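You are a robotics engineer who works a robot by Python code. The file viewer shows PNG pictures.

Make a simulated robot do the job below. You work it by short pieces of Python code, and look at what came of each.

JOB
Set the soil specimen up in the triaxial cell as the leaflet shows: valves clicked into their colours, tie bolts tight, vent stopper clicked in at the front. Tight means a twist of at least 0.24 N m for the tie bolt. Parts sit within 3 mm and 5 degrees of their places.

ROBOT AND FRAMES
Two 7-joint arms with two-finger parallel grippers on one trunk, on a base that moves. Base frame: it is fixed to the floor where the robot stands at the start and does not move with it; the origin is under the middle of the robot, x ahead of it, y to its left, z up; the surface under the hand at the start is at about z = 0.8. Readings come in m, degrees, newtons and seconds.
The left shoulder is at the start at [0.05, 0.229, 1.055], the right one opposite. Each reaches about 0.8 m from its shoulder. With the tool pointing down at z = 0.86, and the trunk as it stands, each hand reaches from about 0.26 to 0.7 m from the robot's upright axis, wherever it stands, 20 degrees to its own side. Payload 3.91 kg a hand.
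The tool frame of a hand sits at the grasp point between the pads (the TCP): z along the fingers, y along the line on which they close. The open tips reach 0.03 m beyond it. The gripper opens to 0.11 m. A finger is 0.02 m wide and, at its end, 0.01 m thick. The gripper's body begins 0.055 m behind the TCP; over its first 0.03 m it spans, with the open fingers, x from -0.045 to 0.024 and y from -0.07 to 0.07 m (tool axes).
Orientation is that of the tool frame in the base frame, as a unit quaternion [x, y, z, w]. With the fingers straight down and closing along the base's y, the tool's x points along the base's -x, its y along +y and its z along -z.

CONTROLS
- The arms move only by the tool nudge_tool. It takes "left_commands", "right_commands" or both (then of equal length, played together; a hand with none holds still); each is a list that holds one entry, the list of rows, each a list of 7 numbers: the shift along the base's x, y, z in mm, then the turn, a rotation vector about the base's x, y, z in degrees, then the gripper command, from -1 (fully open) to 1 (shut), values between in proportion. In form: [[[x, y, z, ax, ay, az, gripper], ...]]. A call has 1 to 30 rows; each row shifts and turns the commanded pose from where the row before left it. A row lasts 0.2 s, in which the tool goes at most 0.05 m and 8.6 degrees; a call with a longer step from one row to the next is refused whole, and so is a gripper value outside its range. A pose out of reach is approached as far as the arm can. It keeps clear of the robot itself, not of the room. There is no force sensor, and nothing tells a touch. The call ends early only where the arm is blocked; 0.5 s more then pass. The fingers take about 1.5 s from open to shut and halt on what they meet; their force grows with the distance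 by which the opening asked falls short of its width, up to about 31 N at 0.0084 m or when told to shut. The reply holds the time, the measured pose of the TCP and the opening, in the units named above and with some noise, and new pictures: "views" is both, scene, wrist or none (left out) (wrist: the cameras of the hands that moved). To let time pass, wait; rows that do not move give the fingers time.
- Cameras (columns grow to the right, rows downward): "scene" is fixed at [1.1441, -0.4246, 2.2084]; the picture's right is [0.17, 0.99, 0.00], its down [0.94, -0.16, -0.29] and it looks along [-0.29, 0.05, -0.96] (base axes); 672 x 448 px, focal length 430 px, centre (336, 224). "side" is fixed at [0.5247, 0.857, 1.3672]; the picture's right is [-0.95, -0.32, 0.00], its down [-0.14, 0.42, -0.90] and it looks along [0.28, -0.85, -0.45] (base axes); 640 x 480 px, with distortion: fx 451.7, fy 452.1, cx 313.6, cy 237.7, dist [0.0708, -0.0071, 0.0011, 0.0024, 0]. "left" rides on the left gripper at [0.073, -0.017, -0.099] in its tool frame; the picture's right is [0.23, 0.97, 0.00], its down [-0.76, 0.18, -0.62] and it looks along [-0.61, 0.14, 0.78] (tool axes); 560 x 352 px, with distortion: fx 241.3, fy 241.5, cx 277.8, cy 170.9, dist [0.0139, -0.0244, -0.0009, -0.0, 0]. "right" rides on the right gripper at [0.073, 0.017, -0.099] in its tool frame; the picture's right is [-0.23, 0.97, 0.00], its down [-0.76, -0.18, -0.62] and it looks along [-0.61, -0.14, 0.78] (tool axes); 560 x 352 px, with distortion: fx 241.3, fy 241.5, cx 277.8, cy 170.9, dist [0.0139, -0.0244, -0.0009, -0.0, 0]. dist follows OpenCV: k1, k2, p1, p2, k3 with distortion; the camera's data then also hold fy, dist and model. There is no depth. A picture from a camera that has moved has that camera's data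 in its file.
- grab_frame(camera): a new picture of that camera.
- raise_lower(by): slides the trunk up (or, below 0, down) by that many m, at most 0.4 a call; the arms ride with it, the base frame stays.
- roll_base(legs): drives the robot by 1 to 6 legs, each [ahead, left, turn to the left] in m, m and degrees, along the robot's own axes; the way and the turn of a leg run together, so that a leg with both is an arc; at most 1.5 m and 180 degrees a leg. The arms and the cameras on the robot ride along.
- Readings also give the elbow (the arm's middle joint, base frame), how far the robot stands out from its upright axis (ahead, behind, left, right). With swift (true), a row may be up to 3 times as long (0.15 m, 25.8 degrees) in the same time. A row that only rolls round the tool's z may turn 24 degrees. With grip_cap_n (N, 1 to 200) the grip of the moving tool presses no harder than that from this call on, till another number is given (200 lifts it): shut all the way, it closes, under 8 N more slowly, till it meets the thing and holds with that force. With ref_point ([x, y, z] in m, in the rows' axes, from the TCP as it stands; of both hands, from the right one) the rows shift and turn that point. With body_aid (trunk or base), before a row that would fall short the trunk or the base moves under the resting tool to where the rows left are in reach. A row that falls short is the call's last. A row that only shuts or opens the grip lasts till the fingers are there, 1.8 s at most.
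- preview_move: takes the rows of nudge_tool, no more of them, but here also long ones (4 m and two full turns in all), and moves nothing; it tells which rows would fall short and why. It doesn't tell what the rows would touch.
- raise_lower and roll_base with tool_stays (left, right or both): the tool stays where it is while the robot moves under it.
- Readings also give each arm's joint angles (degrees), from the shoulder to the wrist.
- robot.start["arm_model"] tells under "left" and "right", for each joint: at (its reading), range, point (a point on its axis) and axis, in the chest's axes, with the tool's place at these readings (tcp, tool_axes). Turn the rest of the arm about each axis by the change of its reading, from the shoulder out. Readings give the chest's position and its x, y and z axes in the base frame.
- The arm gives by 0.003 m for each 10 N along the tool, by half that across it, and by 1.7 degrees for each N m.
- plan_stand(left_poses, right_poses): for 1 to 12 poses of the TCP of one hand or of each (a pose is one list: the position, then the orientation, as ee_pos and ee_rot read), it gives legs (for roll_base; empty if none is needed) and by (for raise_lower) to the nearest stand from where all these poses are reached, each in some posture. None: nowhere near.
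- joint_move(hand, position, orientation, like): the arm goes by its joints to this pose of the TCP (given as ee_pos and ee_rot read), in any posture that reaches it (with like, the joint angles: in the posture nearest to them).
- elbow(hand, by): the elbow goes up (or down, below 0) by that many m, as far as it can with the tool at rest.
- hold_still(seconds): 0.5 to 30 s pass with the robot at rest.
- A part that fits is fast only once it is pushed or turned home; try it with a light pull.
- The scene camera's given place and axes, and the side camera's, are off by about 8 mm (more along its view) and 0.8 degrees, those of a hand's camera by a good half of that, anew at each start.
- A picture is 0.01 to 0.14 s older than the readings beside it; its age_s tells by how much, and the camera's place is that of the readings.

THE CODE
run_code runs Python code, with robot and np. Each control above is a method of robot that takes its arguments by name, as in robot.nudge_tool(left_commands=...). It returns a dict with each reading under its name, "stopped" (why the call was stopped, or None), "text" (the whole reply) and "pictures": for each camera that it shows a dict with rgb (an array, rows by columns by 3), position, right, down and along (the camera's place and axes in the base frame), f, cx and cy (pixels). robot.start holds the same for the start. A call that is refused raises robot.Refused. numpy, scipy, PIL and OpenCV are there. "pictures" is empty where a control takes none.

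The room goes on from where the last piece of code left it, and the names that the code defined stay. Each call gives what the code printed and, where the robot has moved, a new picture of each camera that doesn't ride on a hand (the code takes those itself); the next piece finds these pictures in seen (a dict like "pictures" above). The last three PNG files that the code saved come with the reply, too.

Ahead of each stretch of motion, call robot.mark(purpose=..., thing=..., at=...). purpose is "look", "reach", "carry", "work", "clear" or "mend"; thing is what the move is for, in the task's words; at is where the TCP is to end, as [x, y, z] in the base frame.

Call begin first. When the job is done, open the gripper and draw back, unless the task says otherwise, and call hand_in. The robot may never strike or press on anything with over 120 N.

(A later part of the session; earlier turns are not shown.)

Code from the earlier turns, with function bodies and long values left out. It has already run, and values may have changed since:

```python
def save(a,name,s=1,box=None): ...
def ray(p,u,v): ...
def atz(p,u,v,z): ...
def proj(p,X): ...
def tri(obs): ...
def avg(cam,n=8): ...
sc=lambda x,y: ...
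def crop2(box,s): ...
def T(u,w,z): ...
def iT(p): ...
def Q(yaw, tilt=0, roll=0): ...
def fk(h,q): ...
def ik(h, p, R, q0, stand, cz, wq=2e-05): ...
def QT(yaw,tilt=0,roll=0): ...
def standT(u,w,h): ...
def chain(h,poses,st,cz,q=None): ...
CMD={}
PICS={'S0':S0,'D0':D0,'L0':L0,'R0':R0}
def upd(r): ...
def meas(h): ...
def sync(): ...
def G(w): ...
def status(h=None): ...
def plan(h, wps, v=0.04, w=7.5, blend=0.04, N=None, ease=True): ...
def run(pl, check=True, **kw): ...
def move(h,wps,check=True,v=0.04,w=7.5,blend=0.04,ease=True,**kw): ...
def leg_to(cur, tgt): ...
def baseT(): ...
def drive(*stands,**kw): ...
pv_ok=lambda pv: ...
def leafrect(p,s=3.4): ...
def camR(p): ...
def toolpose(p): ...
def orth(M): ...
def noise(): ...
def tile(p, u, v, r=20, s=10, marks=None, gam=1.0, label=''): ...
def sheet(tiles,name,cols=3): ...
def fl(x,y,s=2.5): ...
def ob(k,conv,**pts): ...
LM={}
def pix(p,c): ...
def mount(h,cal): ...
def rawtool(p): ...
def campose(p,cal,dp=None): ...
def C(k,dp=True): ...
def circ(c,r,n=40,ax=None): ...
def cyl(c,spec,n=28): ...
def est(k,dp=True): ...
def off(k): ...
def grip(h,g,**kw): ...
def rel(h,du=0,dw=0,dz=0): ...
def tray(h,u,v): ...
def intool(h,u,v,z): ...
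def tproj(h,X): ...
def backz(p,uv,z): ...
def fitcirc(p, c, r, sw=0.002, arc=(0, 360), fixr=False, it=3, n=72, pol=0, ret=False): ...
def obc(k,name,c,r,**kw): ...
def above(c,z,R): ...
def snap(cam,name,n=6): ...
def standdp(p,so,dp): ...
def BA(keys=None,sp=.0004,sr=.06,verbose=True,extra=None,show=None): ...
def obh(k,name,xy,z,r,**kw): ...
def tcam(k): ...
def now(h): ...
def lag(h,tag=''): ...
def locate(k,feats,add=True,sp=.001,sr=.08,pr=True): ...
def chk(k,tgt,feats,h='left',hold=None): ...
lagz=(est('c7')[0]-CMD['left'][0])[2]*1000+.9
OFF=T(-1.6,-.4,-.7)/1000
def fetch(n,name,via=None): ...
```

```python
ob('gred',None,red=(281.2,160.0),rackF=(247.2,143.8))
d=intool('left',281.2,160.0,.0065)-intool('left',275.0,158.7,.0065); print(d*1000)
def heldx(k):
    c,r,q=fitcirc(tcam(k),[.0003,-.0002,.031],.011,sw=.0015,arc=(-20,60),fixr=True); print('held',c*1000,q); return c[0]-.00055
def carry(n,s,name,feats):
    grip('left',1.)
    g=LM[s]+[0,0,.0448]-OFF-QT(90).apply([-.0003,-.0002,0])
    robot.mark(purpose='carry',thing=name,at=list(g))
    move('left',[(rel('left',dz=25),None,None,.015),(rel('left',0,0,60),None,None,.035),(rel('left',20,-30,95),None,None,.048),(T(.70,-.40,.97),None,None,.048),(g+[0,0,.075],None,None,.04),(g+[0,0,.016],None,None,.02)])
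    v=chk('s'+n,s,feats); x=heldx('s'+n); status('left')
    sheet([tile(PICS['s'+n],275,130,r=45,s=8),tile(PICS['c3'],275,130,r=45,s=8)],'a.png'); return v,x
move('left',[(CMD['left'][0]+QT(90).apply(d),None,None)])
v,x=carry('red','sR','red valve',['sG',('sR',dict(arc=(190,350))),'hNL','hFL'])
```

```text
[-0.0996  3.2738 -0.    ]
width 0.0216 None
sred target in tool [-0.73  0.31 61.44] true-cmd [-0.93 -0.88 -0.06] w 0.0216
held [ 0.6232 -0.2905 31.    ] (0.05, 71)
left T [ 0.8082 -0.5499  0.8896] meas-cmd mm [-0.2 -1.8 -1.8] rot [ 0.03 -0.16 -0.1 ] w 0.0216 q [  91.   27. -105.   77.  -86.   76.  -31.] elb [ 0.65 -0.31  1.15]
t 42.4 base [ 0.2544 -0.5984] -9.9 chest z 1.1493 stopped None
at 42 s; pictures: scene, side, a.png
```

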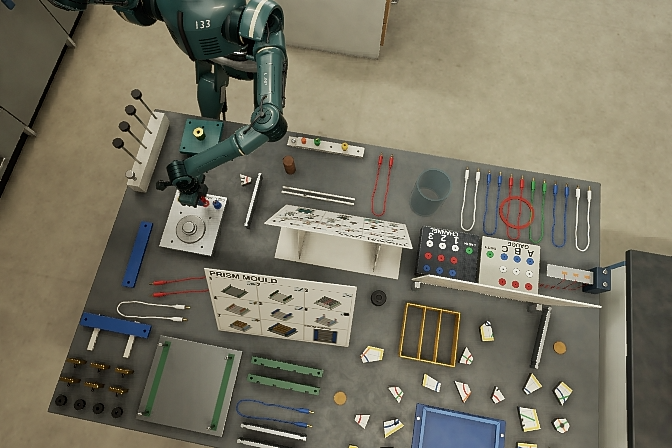

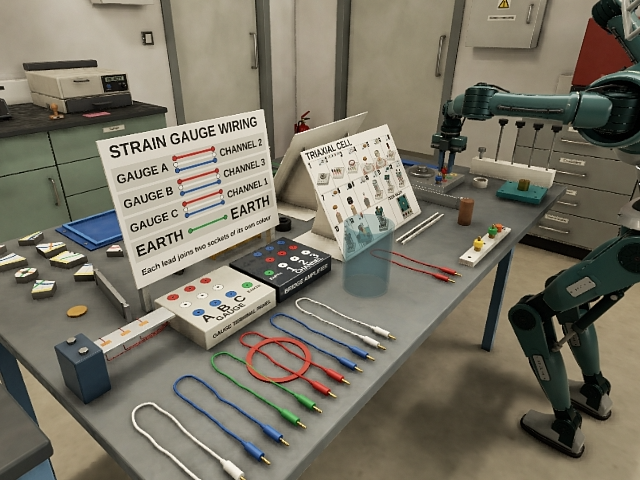

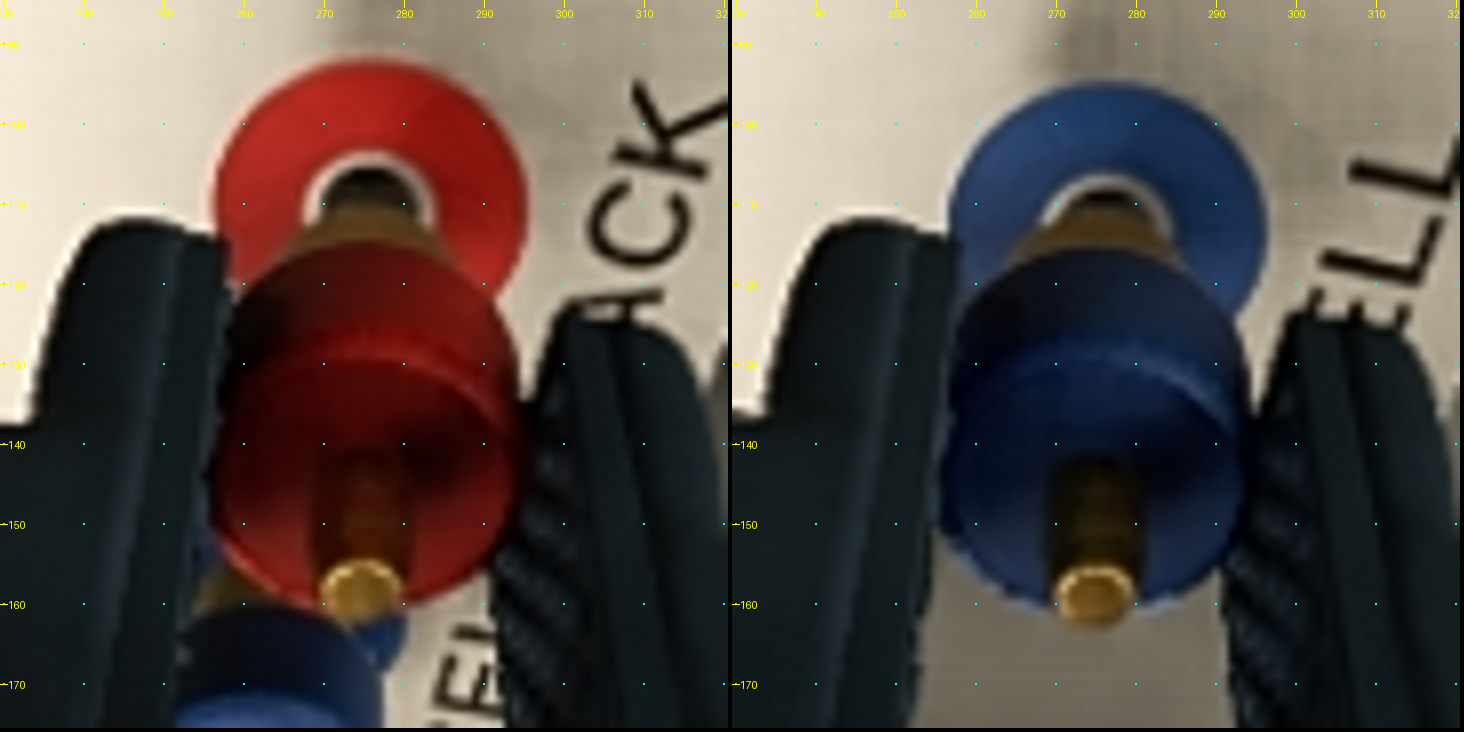

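```python
def insert(n,s,name,feats,v,x):
    robot.mark(purpose='work',thing=name,at=list(LM[s]+[0,0,.0448]))
    d=QT(90).apply([v[0]/1000-x,v[1]/1000+.00025,0]); z0=(est('s'+n)[0]-CMD['left'][0])[2]*1000
    p0=CMD['left'][0]+d
    move('left',[(p0-[0,0,.002],None,None,.002),(p0-[0,0,(v[2]-46.5)/1000],None,None,.0035)],blend=0,ease=False)
    v1=chk('i'+n,s,feats)
    if v1[2]>52.3: print('not entering'); return False
    move('left',[(rel('left',dz=-11.5),None,None,.003)],ease=False)
    v2=chk('j'+n,s,feats); lagz=(est('j'+n)[0]-CMD['left'][0])[2]*1000-z0
    move('left',[(rel('left',0,0,lagz+2),None,None,.005)],ease=False)
    v3=chk('k'+n,s,feats); return v3[2]-v2[2]<.6 and v3[2]<46.3
ok=insert('red','sR','red valve',['sG','hNL','hFL'],v,x); print(ok)
def release(name,w=.036):
    robot.mark(purpose='clear',thing=name,at=list(rel('left',dz=50)))
    move('left',[(rel('left',dz=-2),None,None)]); grip('left',G(w))
OFFR=T(-4.5,0,-.7)/1000
def fetch(n,name):
    g=LM[n].copy(); g[2]=.8617; g=g-OFFR
    robot.mark(purpose='reach',thing=name,at=list(g))
    up=CMD['left'][0].copy(); up[2]=.93
    move('left',[(up,None,None,.025),(T(.70,-.42,.96),None,None,.048),(g+T(.02,-.02,.085),None,None,.048),(g+[0,0,.05],None,None,.03),(g,None,None,.018)],v=.048)
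    status('left'); p=snap('left','g'+n)
    sheet([tile(p,275,140,r=45,s=8,marks=tproj('left',cyl([-.0005,.0002],[(.0065,.003),(.017,.011),(.0315,.011),(.0456,.007)])))],'a.png')
if ok:
    OFFR=T(1.6+1.6,0,-.7)/1000*[1,1,1]; OFFR=T(1.6,-.4,-.7)/1000
    release('red valve'); fetch('grn','green valve')
```

```text
ired target in tool [ 0.05  0.1  51.04] true-cmd [-0.72 -0.85  4.48] w 0.0216
jred target in tool [-0.09  0.1  44.88] true-cmd [-0.92 -1.01  9.82] w 0.0216
kred target in tool [-0.07  0.07 44.97] true-cmd [-0.78 -0.95 -1.98] w 0.0216
True
width 0.0358 None
left T [ 0.5128 -0.2126  0.8624] meas-cmd mm [-1.3 -2.2  0. ] rot [-0.13 -0.19  0.15] w 0.0358 q [ 100.  121. -120.  137. -110.   79.  -61.] elb [ 0.25 -0.08  1.12]
t 50.6 base [ 0.2544 -0.5984] -9.9 chest z 1.1494 stopped None
at 51 s; pictures: scene, side, a.png
```

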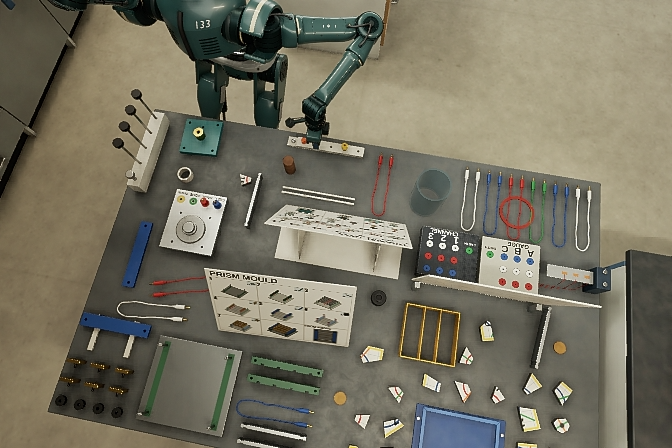

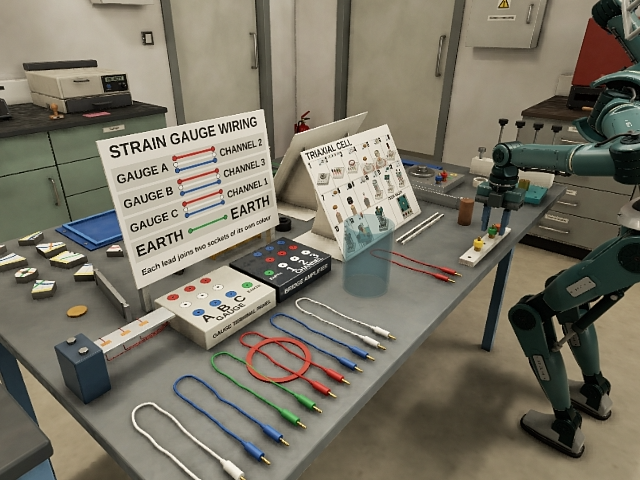

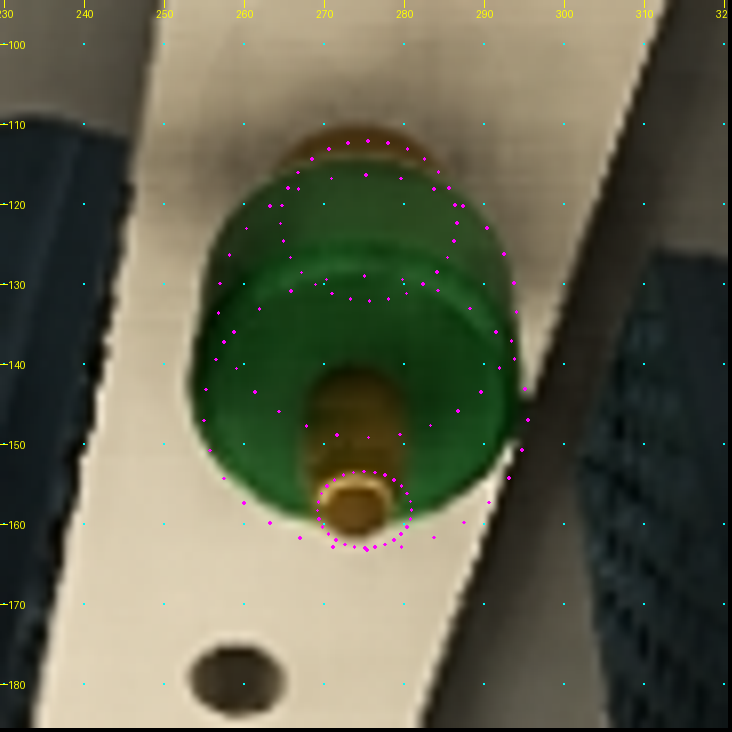

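```python
ob('ggrn',None,grn=(273.7,157.7))
locate('sred',['sG',('sR',dict(arc=(190,350))),'hNL','hFL'])
BA(sp=.0007,verbose=False)
for n in ['sB','sR','sG','sY','hNL','hFL','hNR','hFR','ped']: print(n,iT(LM[n]))
OFF=off('sred'); print(iT(OFF))
v,x=carry('grn','sG','green valve',['sY',('sG',dict(arc=(190,350))),'hNR','hFR','hFL'])
save(PICS['sgrn']['rgb'][::-1,::-1],'b.png',2)
```

```text
sred ['sG', 'sR', 'hNL', 'hFL'] dp [ 0.49 -0.25  0.9 ] res [-0.41 -0.89 -0.01  0.78  0.25  0.58  0.26 -0.25]
R0 rms 0.40 (array([0.8, 0. , 0.7]), array([ 0.01, -0.05, -0.03])) [('yel', [1.2, 0.8])]
c1 rms 0.53 (array([-1.1, -0.4, -0.3]), array([ 0.02,  0.04, -0.  ])) [('spec', [1.8, -0.0])]
sB [ 0.8088 -0.5051  0.8284]
sR [ 0.8082 -0.5491  0.828 ]
sG [ 0.8077 -0.5931  0.8287]
sY [ 0.8073 -0.6377  0.8286]
hNL [ 0.8566 -0.5197  0.8284]
hFL [ 0.9604 -0.5211  0.8284]
hNR [ 0.855  -0.6243  0.8285]
hFR [ 0.9589 -0.6258  0.828 ]
ped [ 0.908  -0.5716  0.8587]
[ 0.0002 -0.0016 -0.001 ]
width 0.0215 None
sgrn target in tool [-1.06 -0.67 61.42] true-cmd [-0.23 -2.22 -0.34] w 0.0215
held [ 0.7715 -0.3642 31.    ] (0.04, 72)
left T [ 0.8052 -0.5935  0.8903] meas-cmd mm [-2.1 -1.7 -0.2] rot [-0.25  0.04 -0.36] w 0.0215 q [  90.   20. -104.   72.  -86.   77.  -29.] elb [ 0.65 -0.35  1.15]
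t 55.5 base [ 0.2544 -0.5984] -9.9 chest z 1.1517 stopped None
at 55 s; pictures: scene, side, a.png, b.png
```

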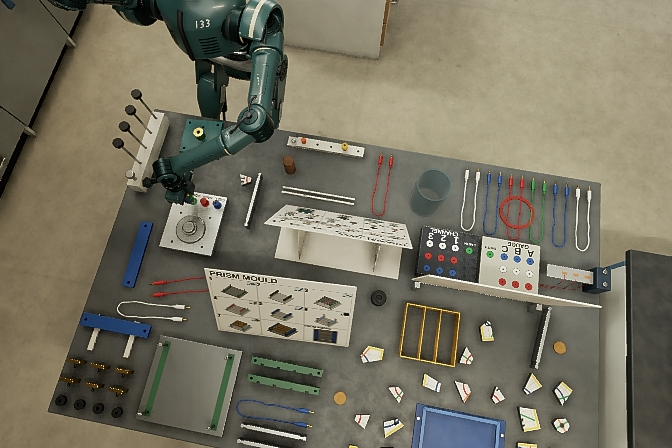

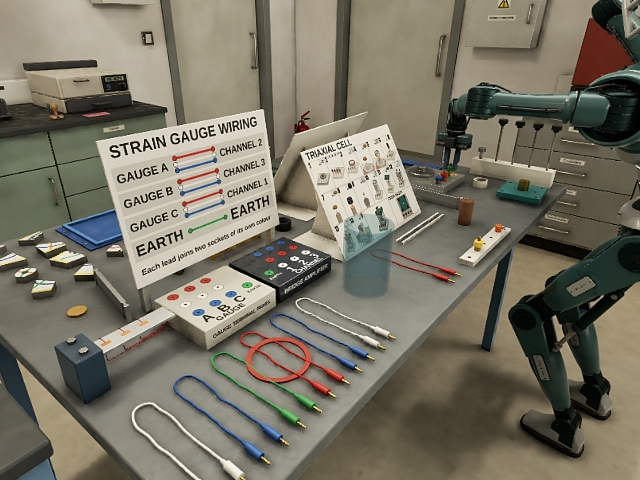

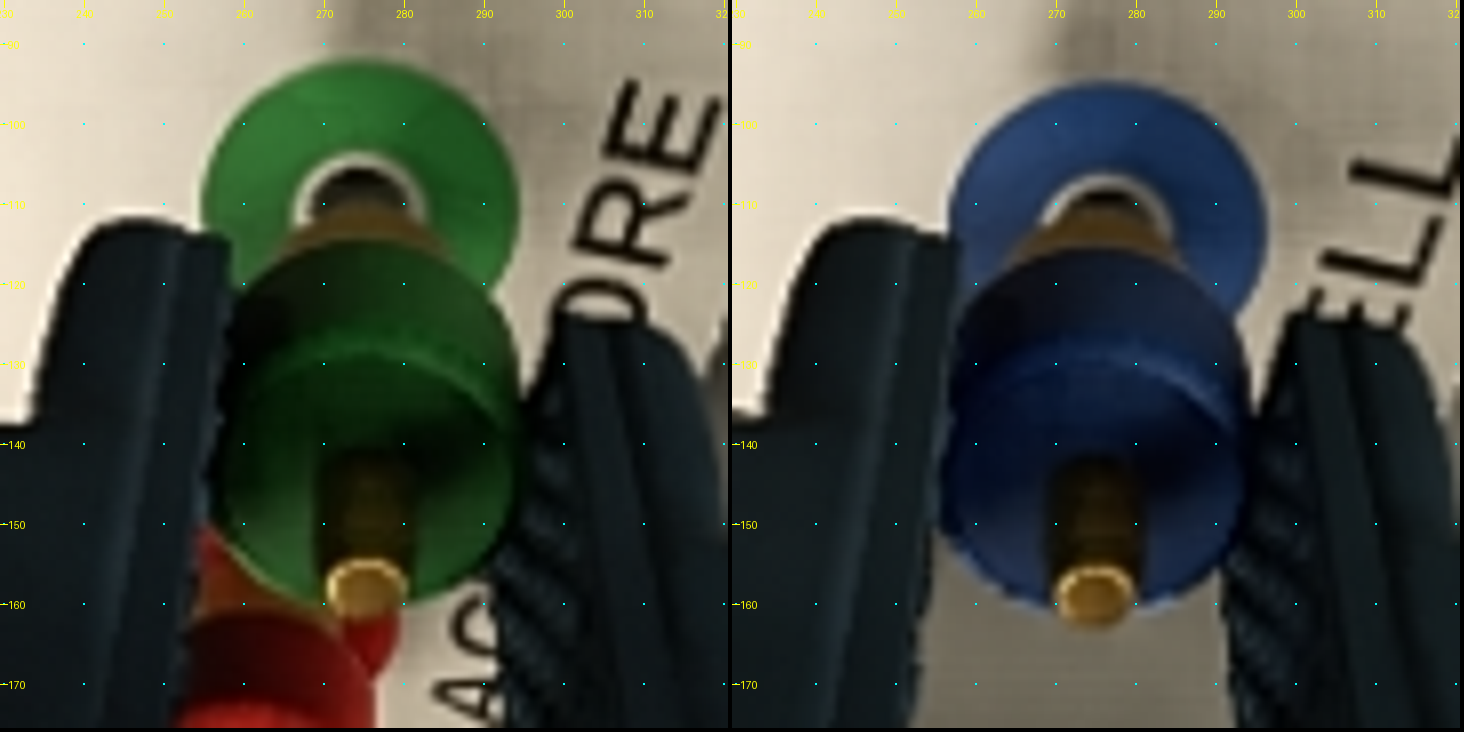

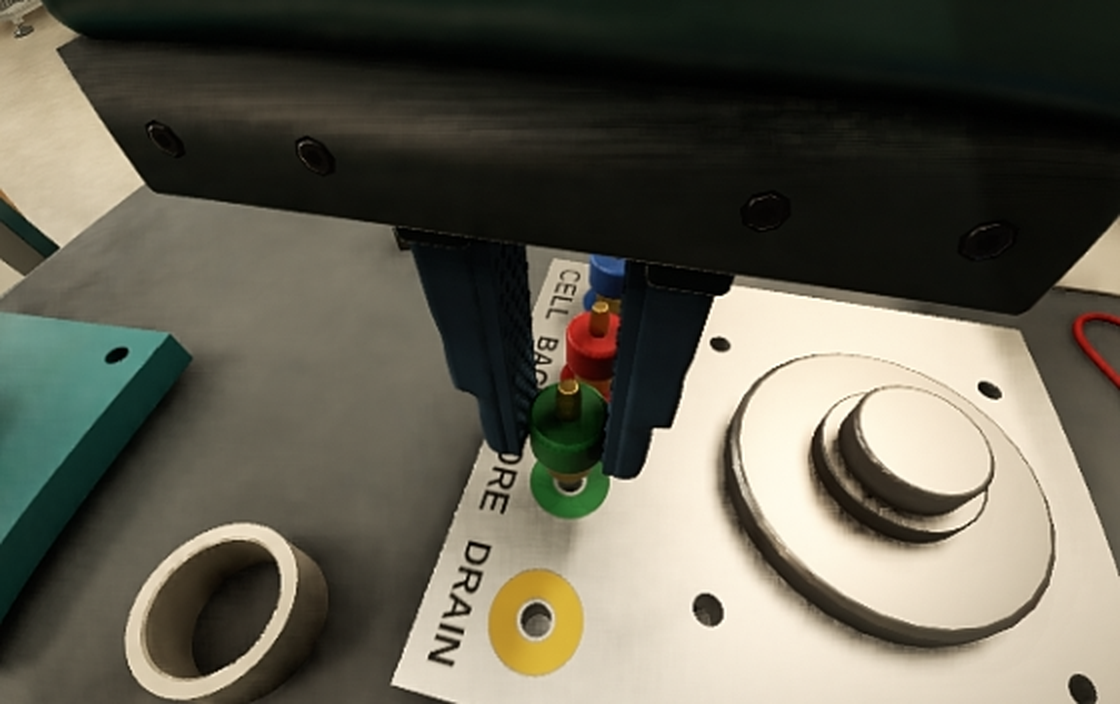

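```python
locate('sgrn',['sY',('sG',dict(arc=(190,350))),'hNR','hFR','hFL','hNL'])
BA(sp=.0007,verbose=False)
t,R=est('sgrn'); v=R.inv().apply(LM['sG']-t)*1000; print(v,x)
ok=insert('grn','sG','green valve',['sY','hNR','hFL','hNL'],v-[0,.15,0],x); print(ok)
if ok:
    OFFR=T(2.2,-.9,-.7)/1000+(LM['red']-T(.5182,-.0611,.8553))*[1,1,0]
    release('green valve'); fetch('yel','yellow valve')
```

```text
sgrn ['sY', 'sG', 'hNR', 'hFR', 'hFL', 'hNL'] dp [-0.51 -0.43 -0.37] res [-0.58 -0.61 -0.46  0.87  0.37 -0.03  0.09 -0.77  0.54  0.59  0.08  0.31]
R0 rms 0.40 (array([0.8, 0. , 0.7]), array([ 0.01, -0.05, -0.03])) [('yel', [1.2, 0.8])]
c1 rms 0.53 (array([-1. , -0.3, -0.2]), array([ 0.02,  0.04, -0.01])) [('spec', [1.8, 0.0])]
[-0.438  -0.6036 61.572 ] 0.0002214721485764143
igrn target in tool [ 0.5  -0.03 47.53] true-cmd [-0.16 -1.43  0.63] w 0.0213
jgrn target in tool [ 0.5  -0.08 40.24] true-cmd [-0.38 -1.54  4.85] w 0.0213
kgrn target in tool [ 0.5  -0.09 40.2 ] true-cmd [-0.34 -1.48 -2.44] w 0.0213
True
width 0.0363 None
left T [ 0.5155 -0.11    0.8615] meas-cmd mm [-0.   0.2 -0.9] rot [ 0.   0.  -0.1] w 0.0363 q [ 104.  128. -116.  120. -105.   82.  -84.] elb [ 0.22 -0.1   1.1 ]
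t 63.8 base [ 0.2544 -0.5984] -9.9 chest z 1.1504 stopped None
at 64 s; pictures: scene, side, a.png
```

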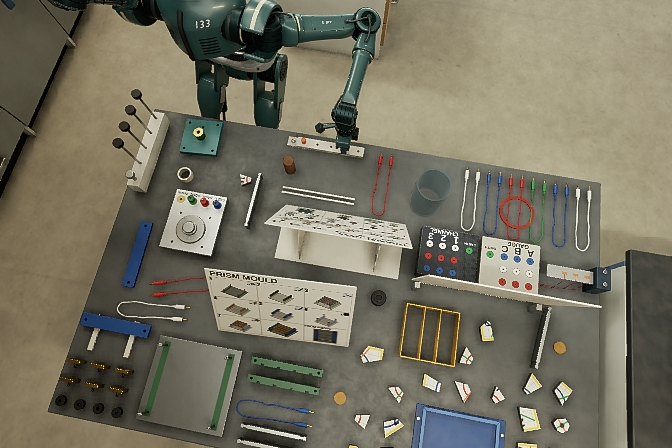

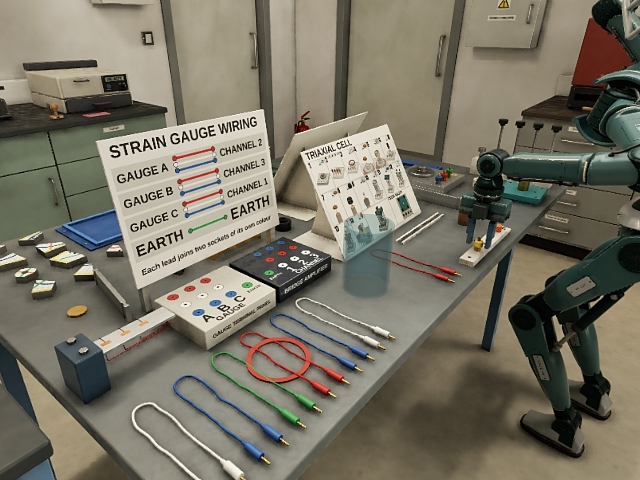

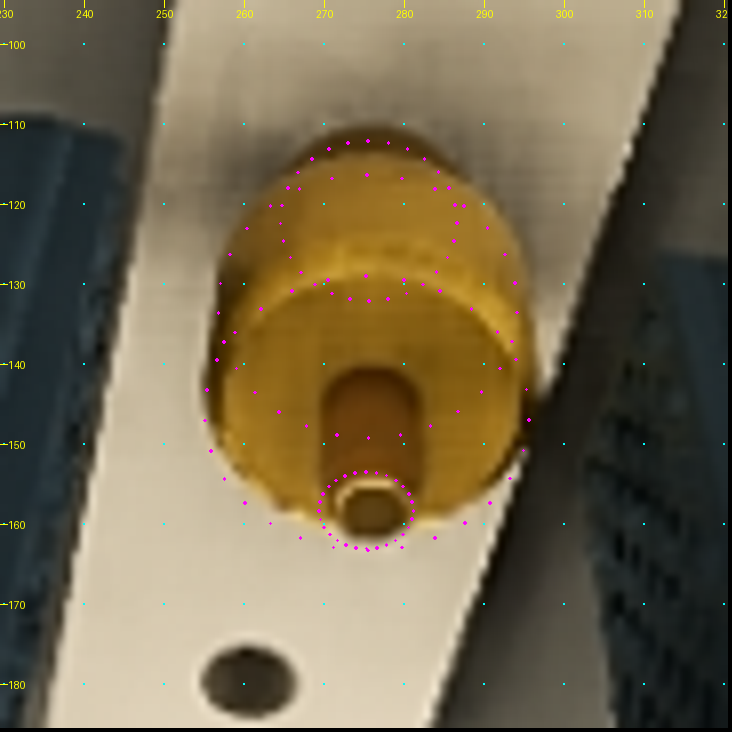

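```python
sheet([tile(PICS[k],275,140,r=42,s=6,gam=.7,label=k) for k in ['sgrn','igrn','jgrn','kgrn','ired','kred']],'a.png')
d=snap('side','D2',10); sheet([tile(d,*proj(C('D2'),LM['sG'])[0],r=22,s=18)],'b.png')
```

```text
at 64 s; pictures: a.png, b.png
```

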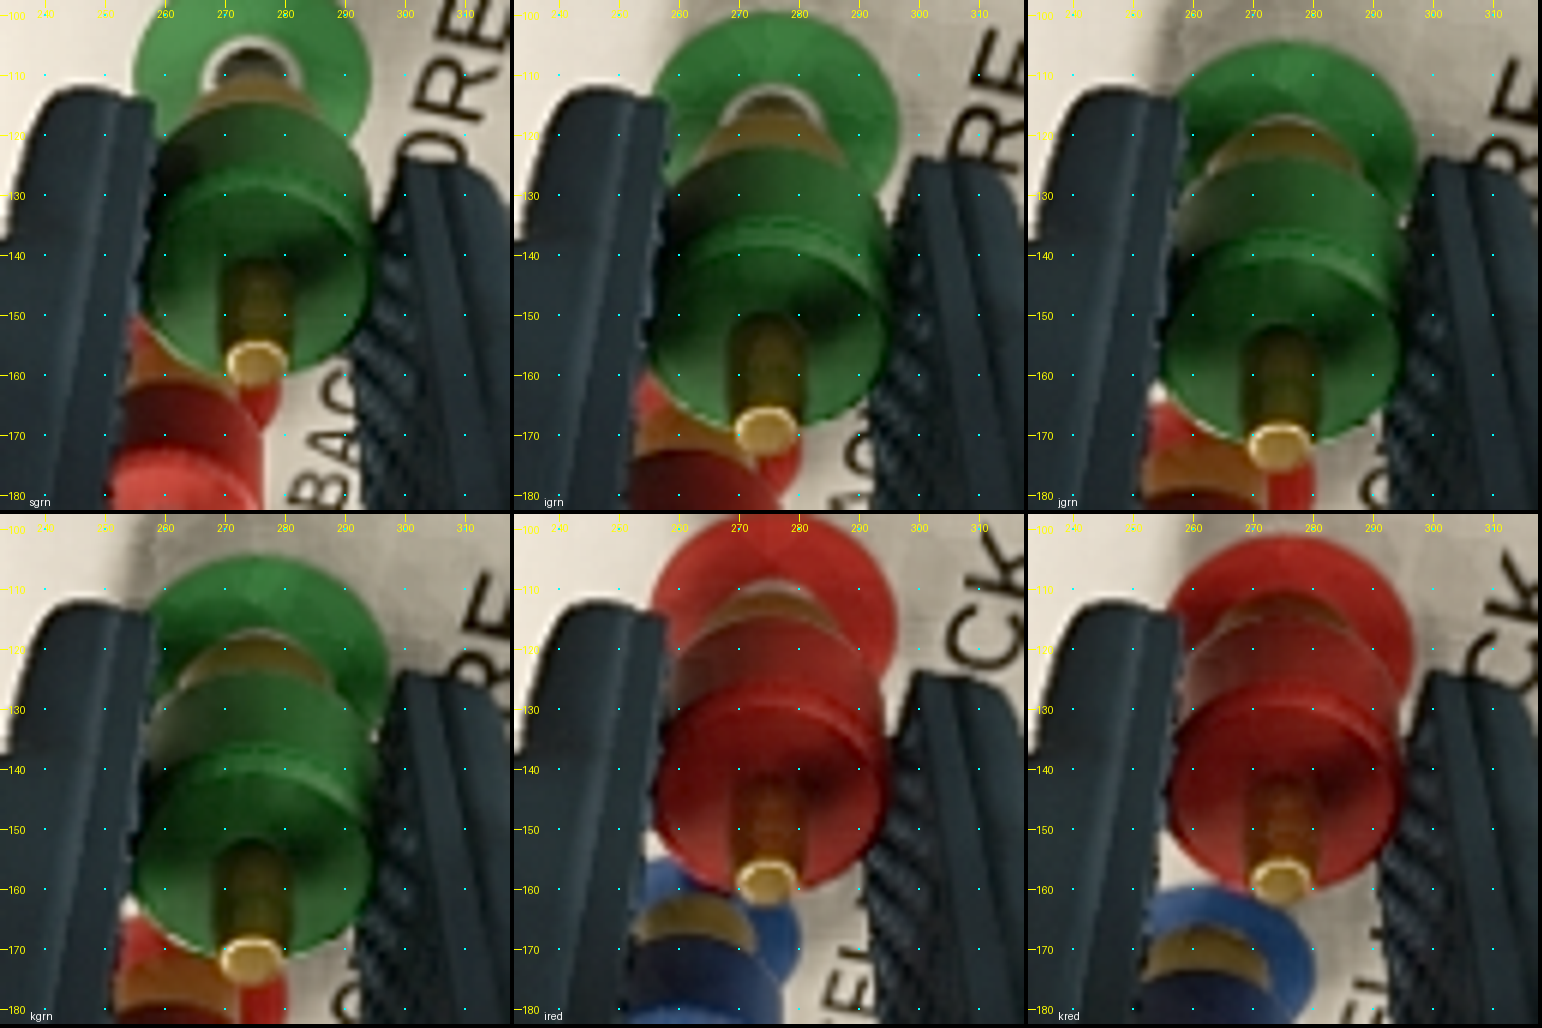

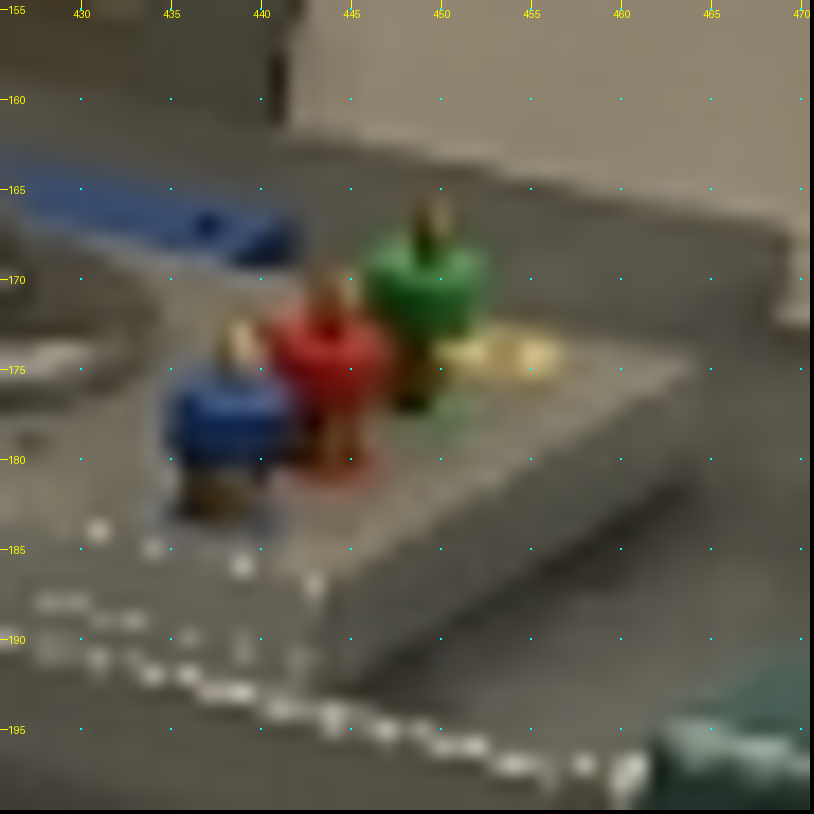

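```python
def zon(k,u,v,xy):
    o,r=ray(C(k),u,v); s=((np.array(xy[:2])-o[:2])@r[:2])/(r[:2]@r[:2]); X=o+r*s; return round(float(X[2]-xy[2])*1000,2),round(float(np.linalg.norm(X[:2]-xy[:2]))*1000,2)
print('green',zon('kgrn',274.3,171.8,LM['sG']),'red in hand',zon('kred',274.5,158.5,LM['sR']),'red later',zon('sgrn',*fl(600,306,2),LM['sR']))
sheet([tile(PICS['sgrn'],*fl(600,320,2),r=22,s=10,gam=.7),tile(PICS['sred'],258,180,r=22,s=10,gam=.7)],'a.png')
```

```text
green (46.12, 0.25) red in hand (41.69, 0.14) red later (41.43, 0.14)
at 64 s; pictures: a.png
```

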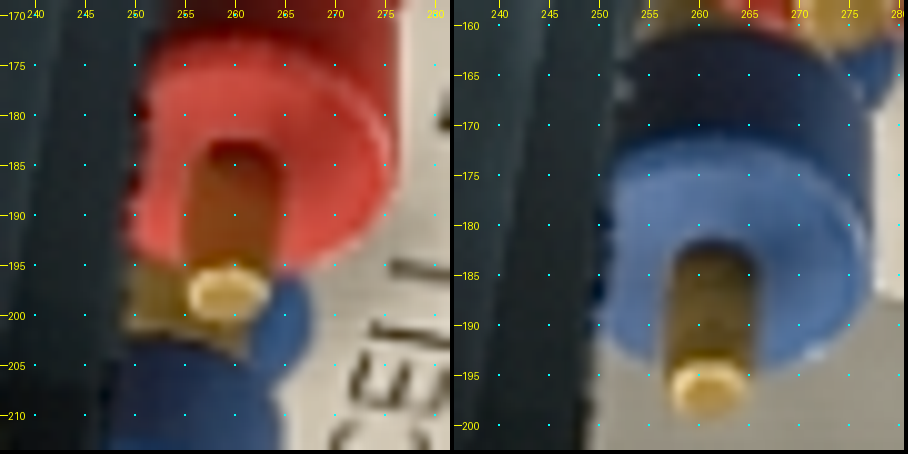

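```python
for k in ['c8','kred']: locate(k,['sR' if k=='c8' else 'sG','hNL','hFL'],add=False)
locate('kgrn',['sY','hNR','hFL','hNL'],add=False)
print('blue in hand',zon('c8',274.9,158.9,LM['sB']),'blue later',zon('sred',261.0,196.4,LM['sB']))
print('red in hand',zon('kred',274.5,158.5,LM['sR']),'red later',zon('sgrn',259.3,197.9,LM['sR']))
print('green',zon('kgrn',274.3,171.8,LM['sG']))
print('rack',LM['blu'][2]-LM['rackF'][2],LM['red'][2]-LM['rackF'][2],LM['rackN'][2],LM['rackF'][2],[LM[n][2] for n in['sB','sR','sG','sY','hNL']])
sheet([tile(PICS[k],275,125,r=25,s=10,gam=.6,label=k) for k in ['c5','c6','c7','c8','jred','kred']],'a.png')
```

```text
c8 ['sR', 'hNL'] dp [ 0.3  -0.15  0.73] res [ 0.01 -0.08 -0.02  0.09]
kred ['sG', 'hNL', 'hFL'] dp [ 0.21 -0.59  0.04] res [-0.05 -0.1   0.03  0.14  0.03 -0.02]
kgrn ['sY', 'hNR', 'hFL', 'hNL'] dp [-0.66  0.41 -0.47] res [ 0.12  0.17 -0.12 -0.07  0.01 -0.1   0.01 -0.05]
blue in hand (39.57, 0.1) blue later (39.47, 0.16)
red in hand (40.87, 0.23) red later (41.1, 0.13)
green (46.12, 0.25)
rack 0.03922863549753586 0.03969240248436123 0.8147497354798513 0.8150506760117583 [np.float64(0.8283728208866696), np.float64(0.827928018801485), np.float64(0.8285090059927424), np.float64(0.8292144028338146), np.float64(0.8283421306565059)]
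at 64 s; pictures: a.png
```

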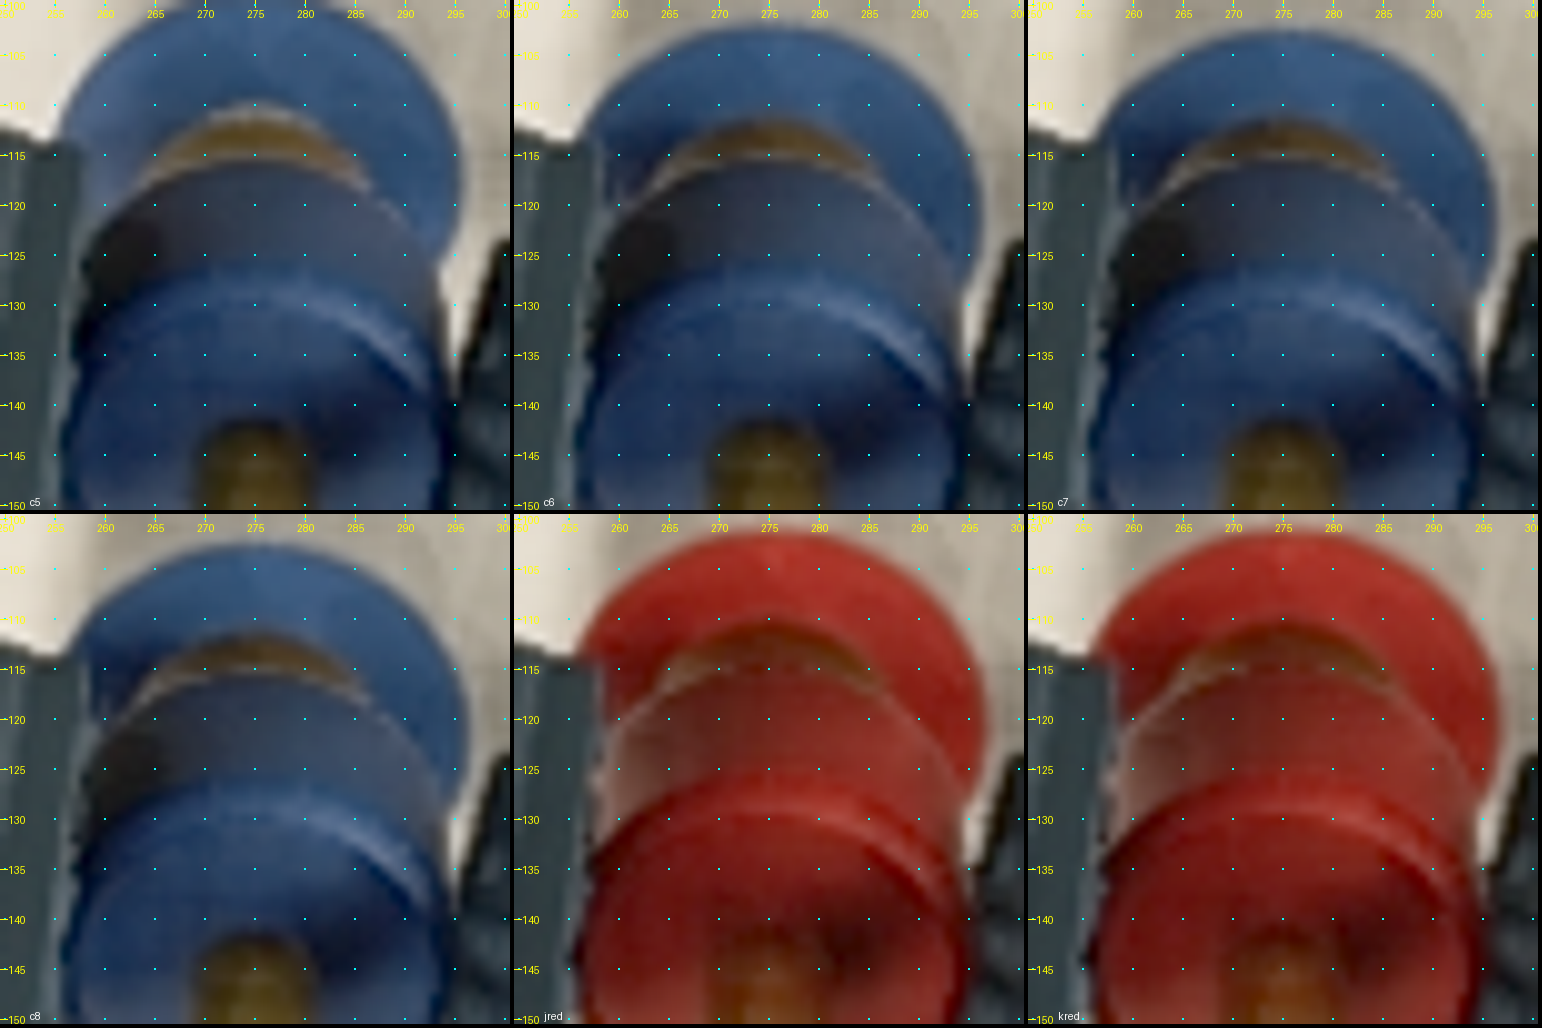

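```python
BASEF=['sB','sR','sG','sY','hNL','hFL','hNR','hFR']
def extra(L):
    z=np.array([L[n][2] for n in BASEF]); e=list((z-z.mean())/.00005)
    S=np.array([L[n] for n in['sB','sR','sG','sY']]); e+=list((np.diff(S,2,axis=0)[:,:2]/.00005).ravel())
    e+=list(((L['hNL']-L['hNR']-L['hFL']+L['hFR'])[:2]/.00005))
    z=np.array([L[n][2] for n in['pNL','pFL','pNR','pFR','pV']]); e+=list((z-z.mean())/.0001)
    return e
ob('gyel',None,yel=(275.6,157.8))
BA(sp=.0007,verbose=False,extra=extra)
for n in BASEF+['ped']: print(n,iT(LM[n]))
for k,s,f in [('c4','sB',['sR','hNL','hFL']),('c8','sB',['sR','hNL','hFL']),('ired','sR',['sG','hNL','hFL']),('kred','sR',['sG','hNL','hFL']),('igrn','sG',['sY','hNR','hFL','hNL']),('kgrn','sG',['sY','hNR','hFL','hNL'])]:
    t,R=locate(k,f,add=False,pr=False); print(k,(R.inv().apply(LM[s]-t)*1000).round(2))
OFF=off('sgrn'); print(iT(OFF))
def carry(n,s,name,feats):
    grip('left',1.)
    g=LM[s]+[0,0,.0448]-OFF-QT(90).apply([.0003,-.0001,0])
    robot.mark(purpose='carry',thing=name,at=list(g))
    move('left',[(rel('left',dz=25),None,None,.015),(rel('left',0,0,60),None,None,.035),(rel('left',20,-30,95),None,None,.048),(T(.70,-.42,.975),None,None,.048),(g+[0,0,.08],None,None,.04),(g+[0,0,.015],None,None,.02)])
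    v=chk('s'+n,s,feats); x=heldx('s'+n); status('left')
    sheet([tile(PICS['s'+n],275,130,r=45,s=8),tile(PICS['c3'],275,130,r=45,s=8)],'a.png'); return v,x
FY=[('sY',dict(arc=(190,350))),'hNR','hFR','hFL']
v,x=carry('yel','sY','yellow valve',FY)
save(PICS['syel']['rgb'][::-1,::-1],'b.png',2)
```

```text
R0 rms 0.41 (array([0.8, 0. , 0.7]), array([ 0.01, -0.04, -0.03])) [('yel', [1.3, 0.8])]
c1 rms 0.53 (array([-0.9, -0.3, -0.3]), array([ 0.02,  0.04, -0.01])) [('spec', [1.8, 0.0])]
sB [ 0.8089 -0.5051  0.8282]
sR [ 0.8082 -0.5491  0.8282]
sG [ 0.8075 -0.5931  0.8282]
sY [ 0.8068 -0.6371  0.8283]
hNL [ 0.8567 -0.5197  0.8282]
hFL [ 0.9608 -0.521   0.8282]
hNR [ 0.8551 -0.6238  0.8282]
hFR [ 0.9591 -0.6251  0.8282]
ped [ 0.908  -0.5714  0.8585]
c4 [-0.76 -0.05 54.11]
c8 [-0.8  -0.08 46.01]
ired [ 0.15  0.02 52.25]
kred [ 0.03 -0.03 46.13]
igrn [ 0.18 -0.01 47.83]
kgrn [ 0.17 -0.07 40.49]
[-0.0004 -0.0018 -0.0003]
width 0.0216 None
syel target in tool [ 1.94  0.61 59.07] true-cmd [ 0.34 -0.12 -1.  ] w 0.0216
held [ 1.3629 -0.5928 31.    ] (0.13, 52)
left T [ 0.8081 -0.6357  0.8868] meas-cmd mm [ 0.9 -0.7 -1.5] rot [ 0.   0.  -0.1] w 0.0216 q [  89.   12. -104.   65.  -85.   77.  -28.] elb [ 0.65 -0.39  1.14]
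t 69.1 base [ 0.2544 -0.5984] -9.9 chest z 1.1508 stopped None
at 69 s; pictures: scene, side, a.png, b.png
```

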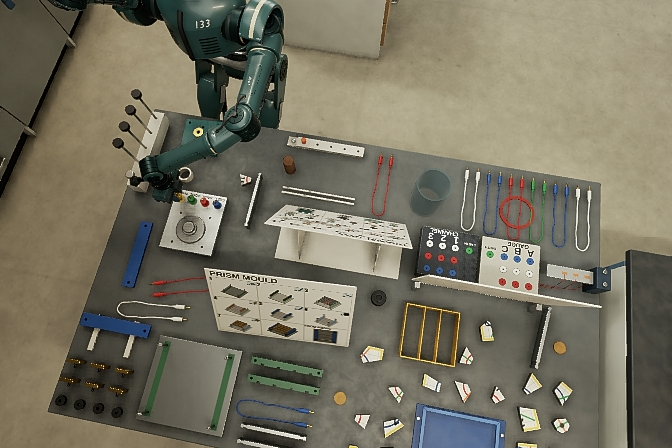

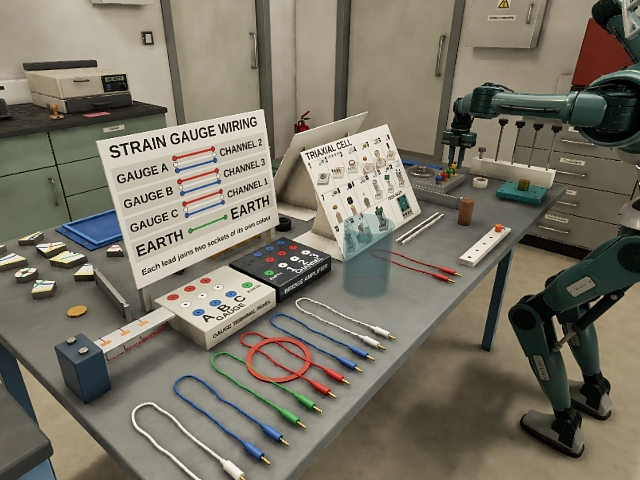

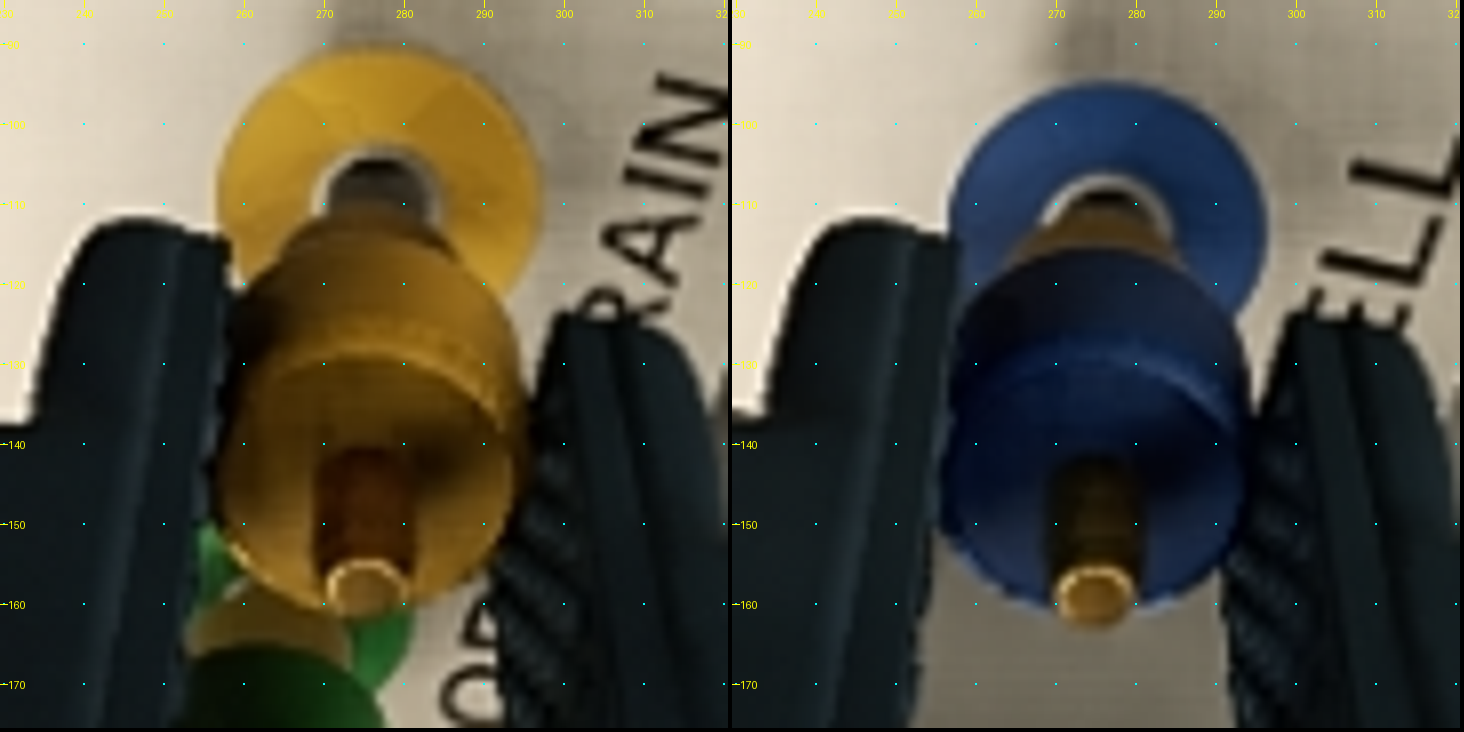

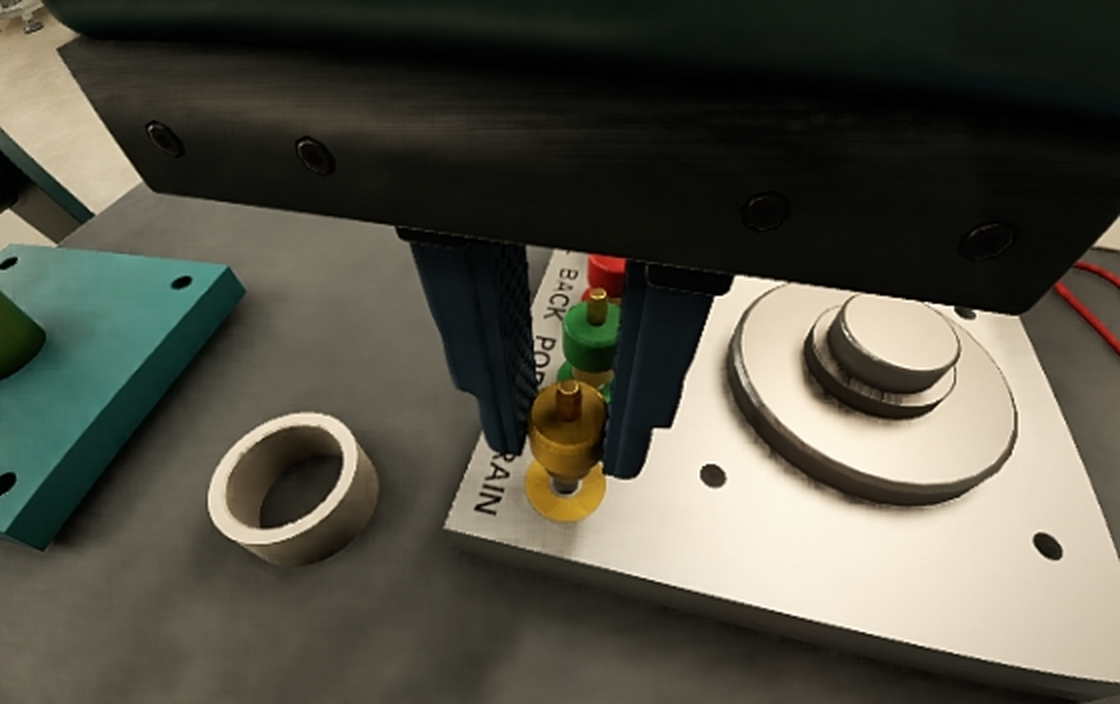

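```python
robot.mark(purpose='work',thing='yellow valve',at=list(LM['sY']+[0,0,.046]))
FY2=[('sY',dict(arc=(200,340))),'hNR','hFR','hFL']
z0=(est('syel')[0]-CMD['left'][0])[2]*1000
p0=CMD['left'][0]+QT(90).apply([.00175,.00055,0])
move('left',[(p0,None,None,.001),(p0-[0,0,.006],None,None,.002)],blend=0,ease=False)
v=chk('iyel','sY',FY2)
sheet([tile(PICS[k],275,140,r=42,s=6,gam=.7,label=k) for k in ['syel','iyel']],'a.png')
```

```text
iyel target in tool [-0.   -0.04 54.62] true-cmd [ 0.19 -0.26  0.54] w 0.0216
at 70 s; pictures: scene, side, a.png
```

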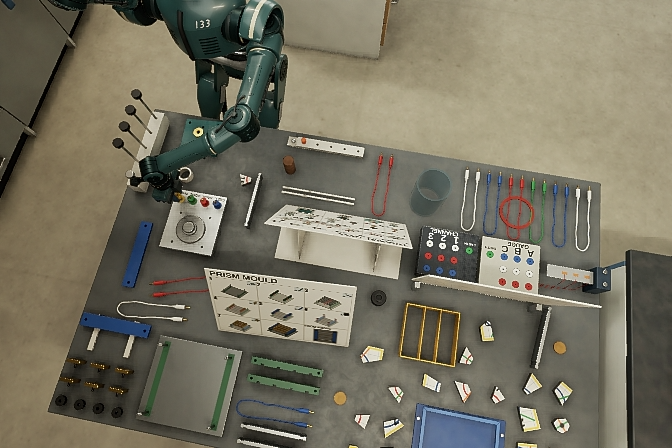

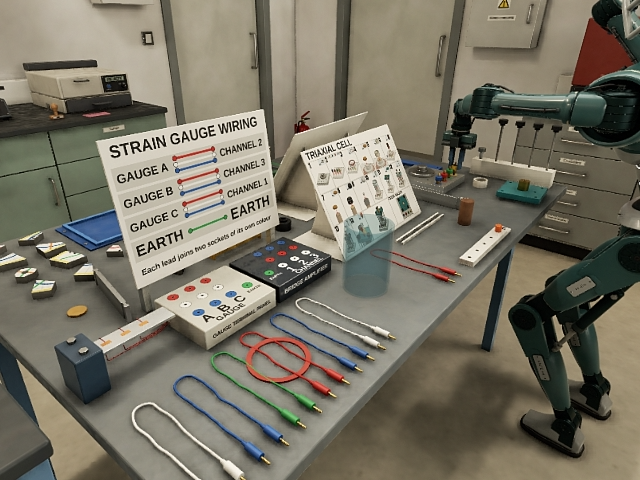

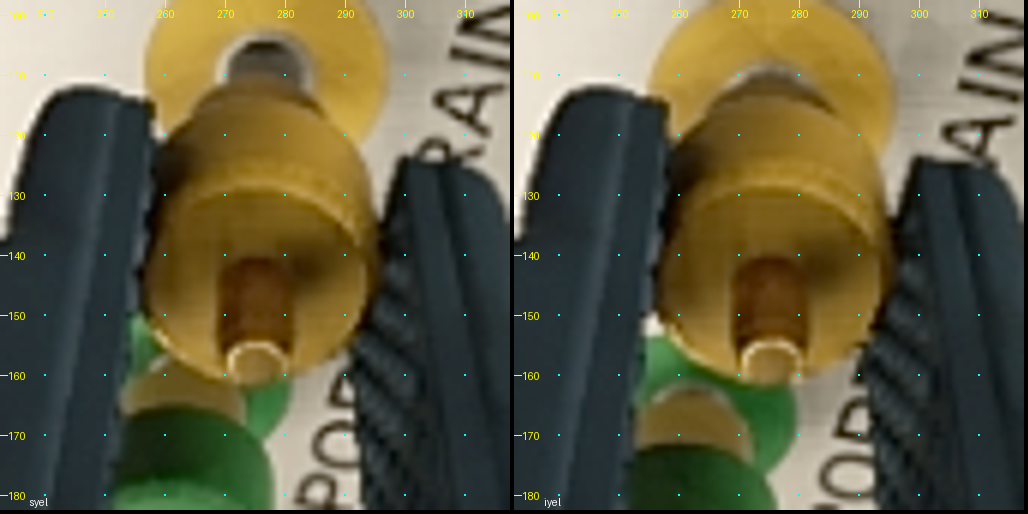

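```python
move('left',[(rel('left',dz=-16.8),None,None,.003)],ease=False)
v=chk('jyel','sY',FY2); lagz=(est('jyel')[0]-CMD['left'][0])[2]*1000-z0
sheet([tile(PICS[k],275,140,r=42,s=6,gam=.7,label=k) for k in ['iyel','jyel']],'a.png')
```

```text
jyel target in tool [ 0.11  0.02 45.4 ] true-cmd [ 0.04 -0.15  8.12] w 0.0216
at 72 s; pictures: scene, side, a.png
```

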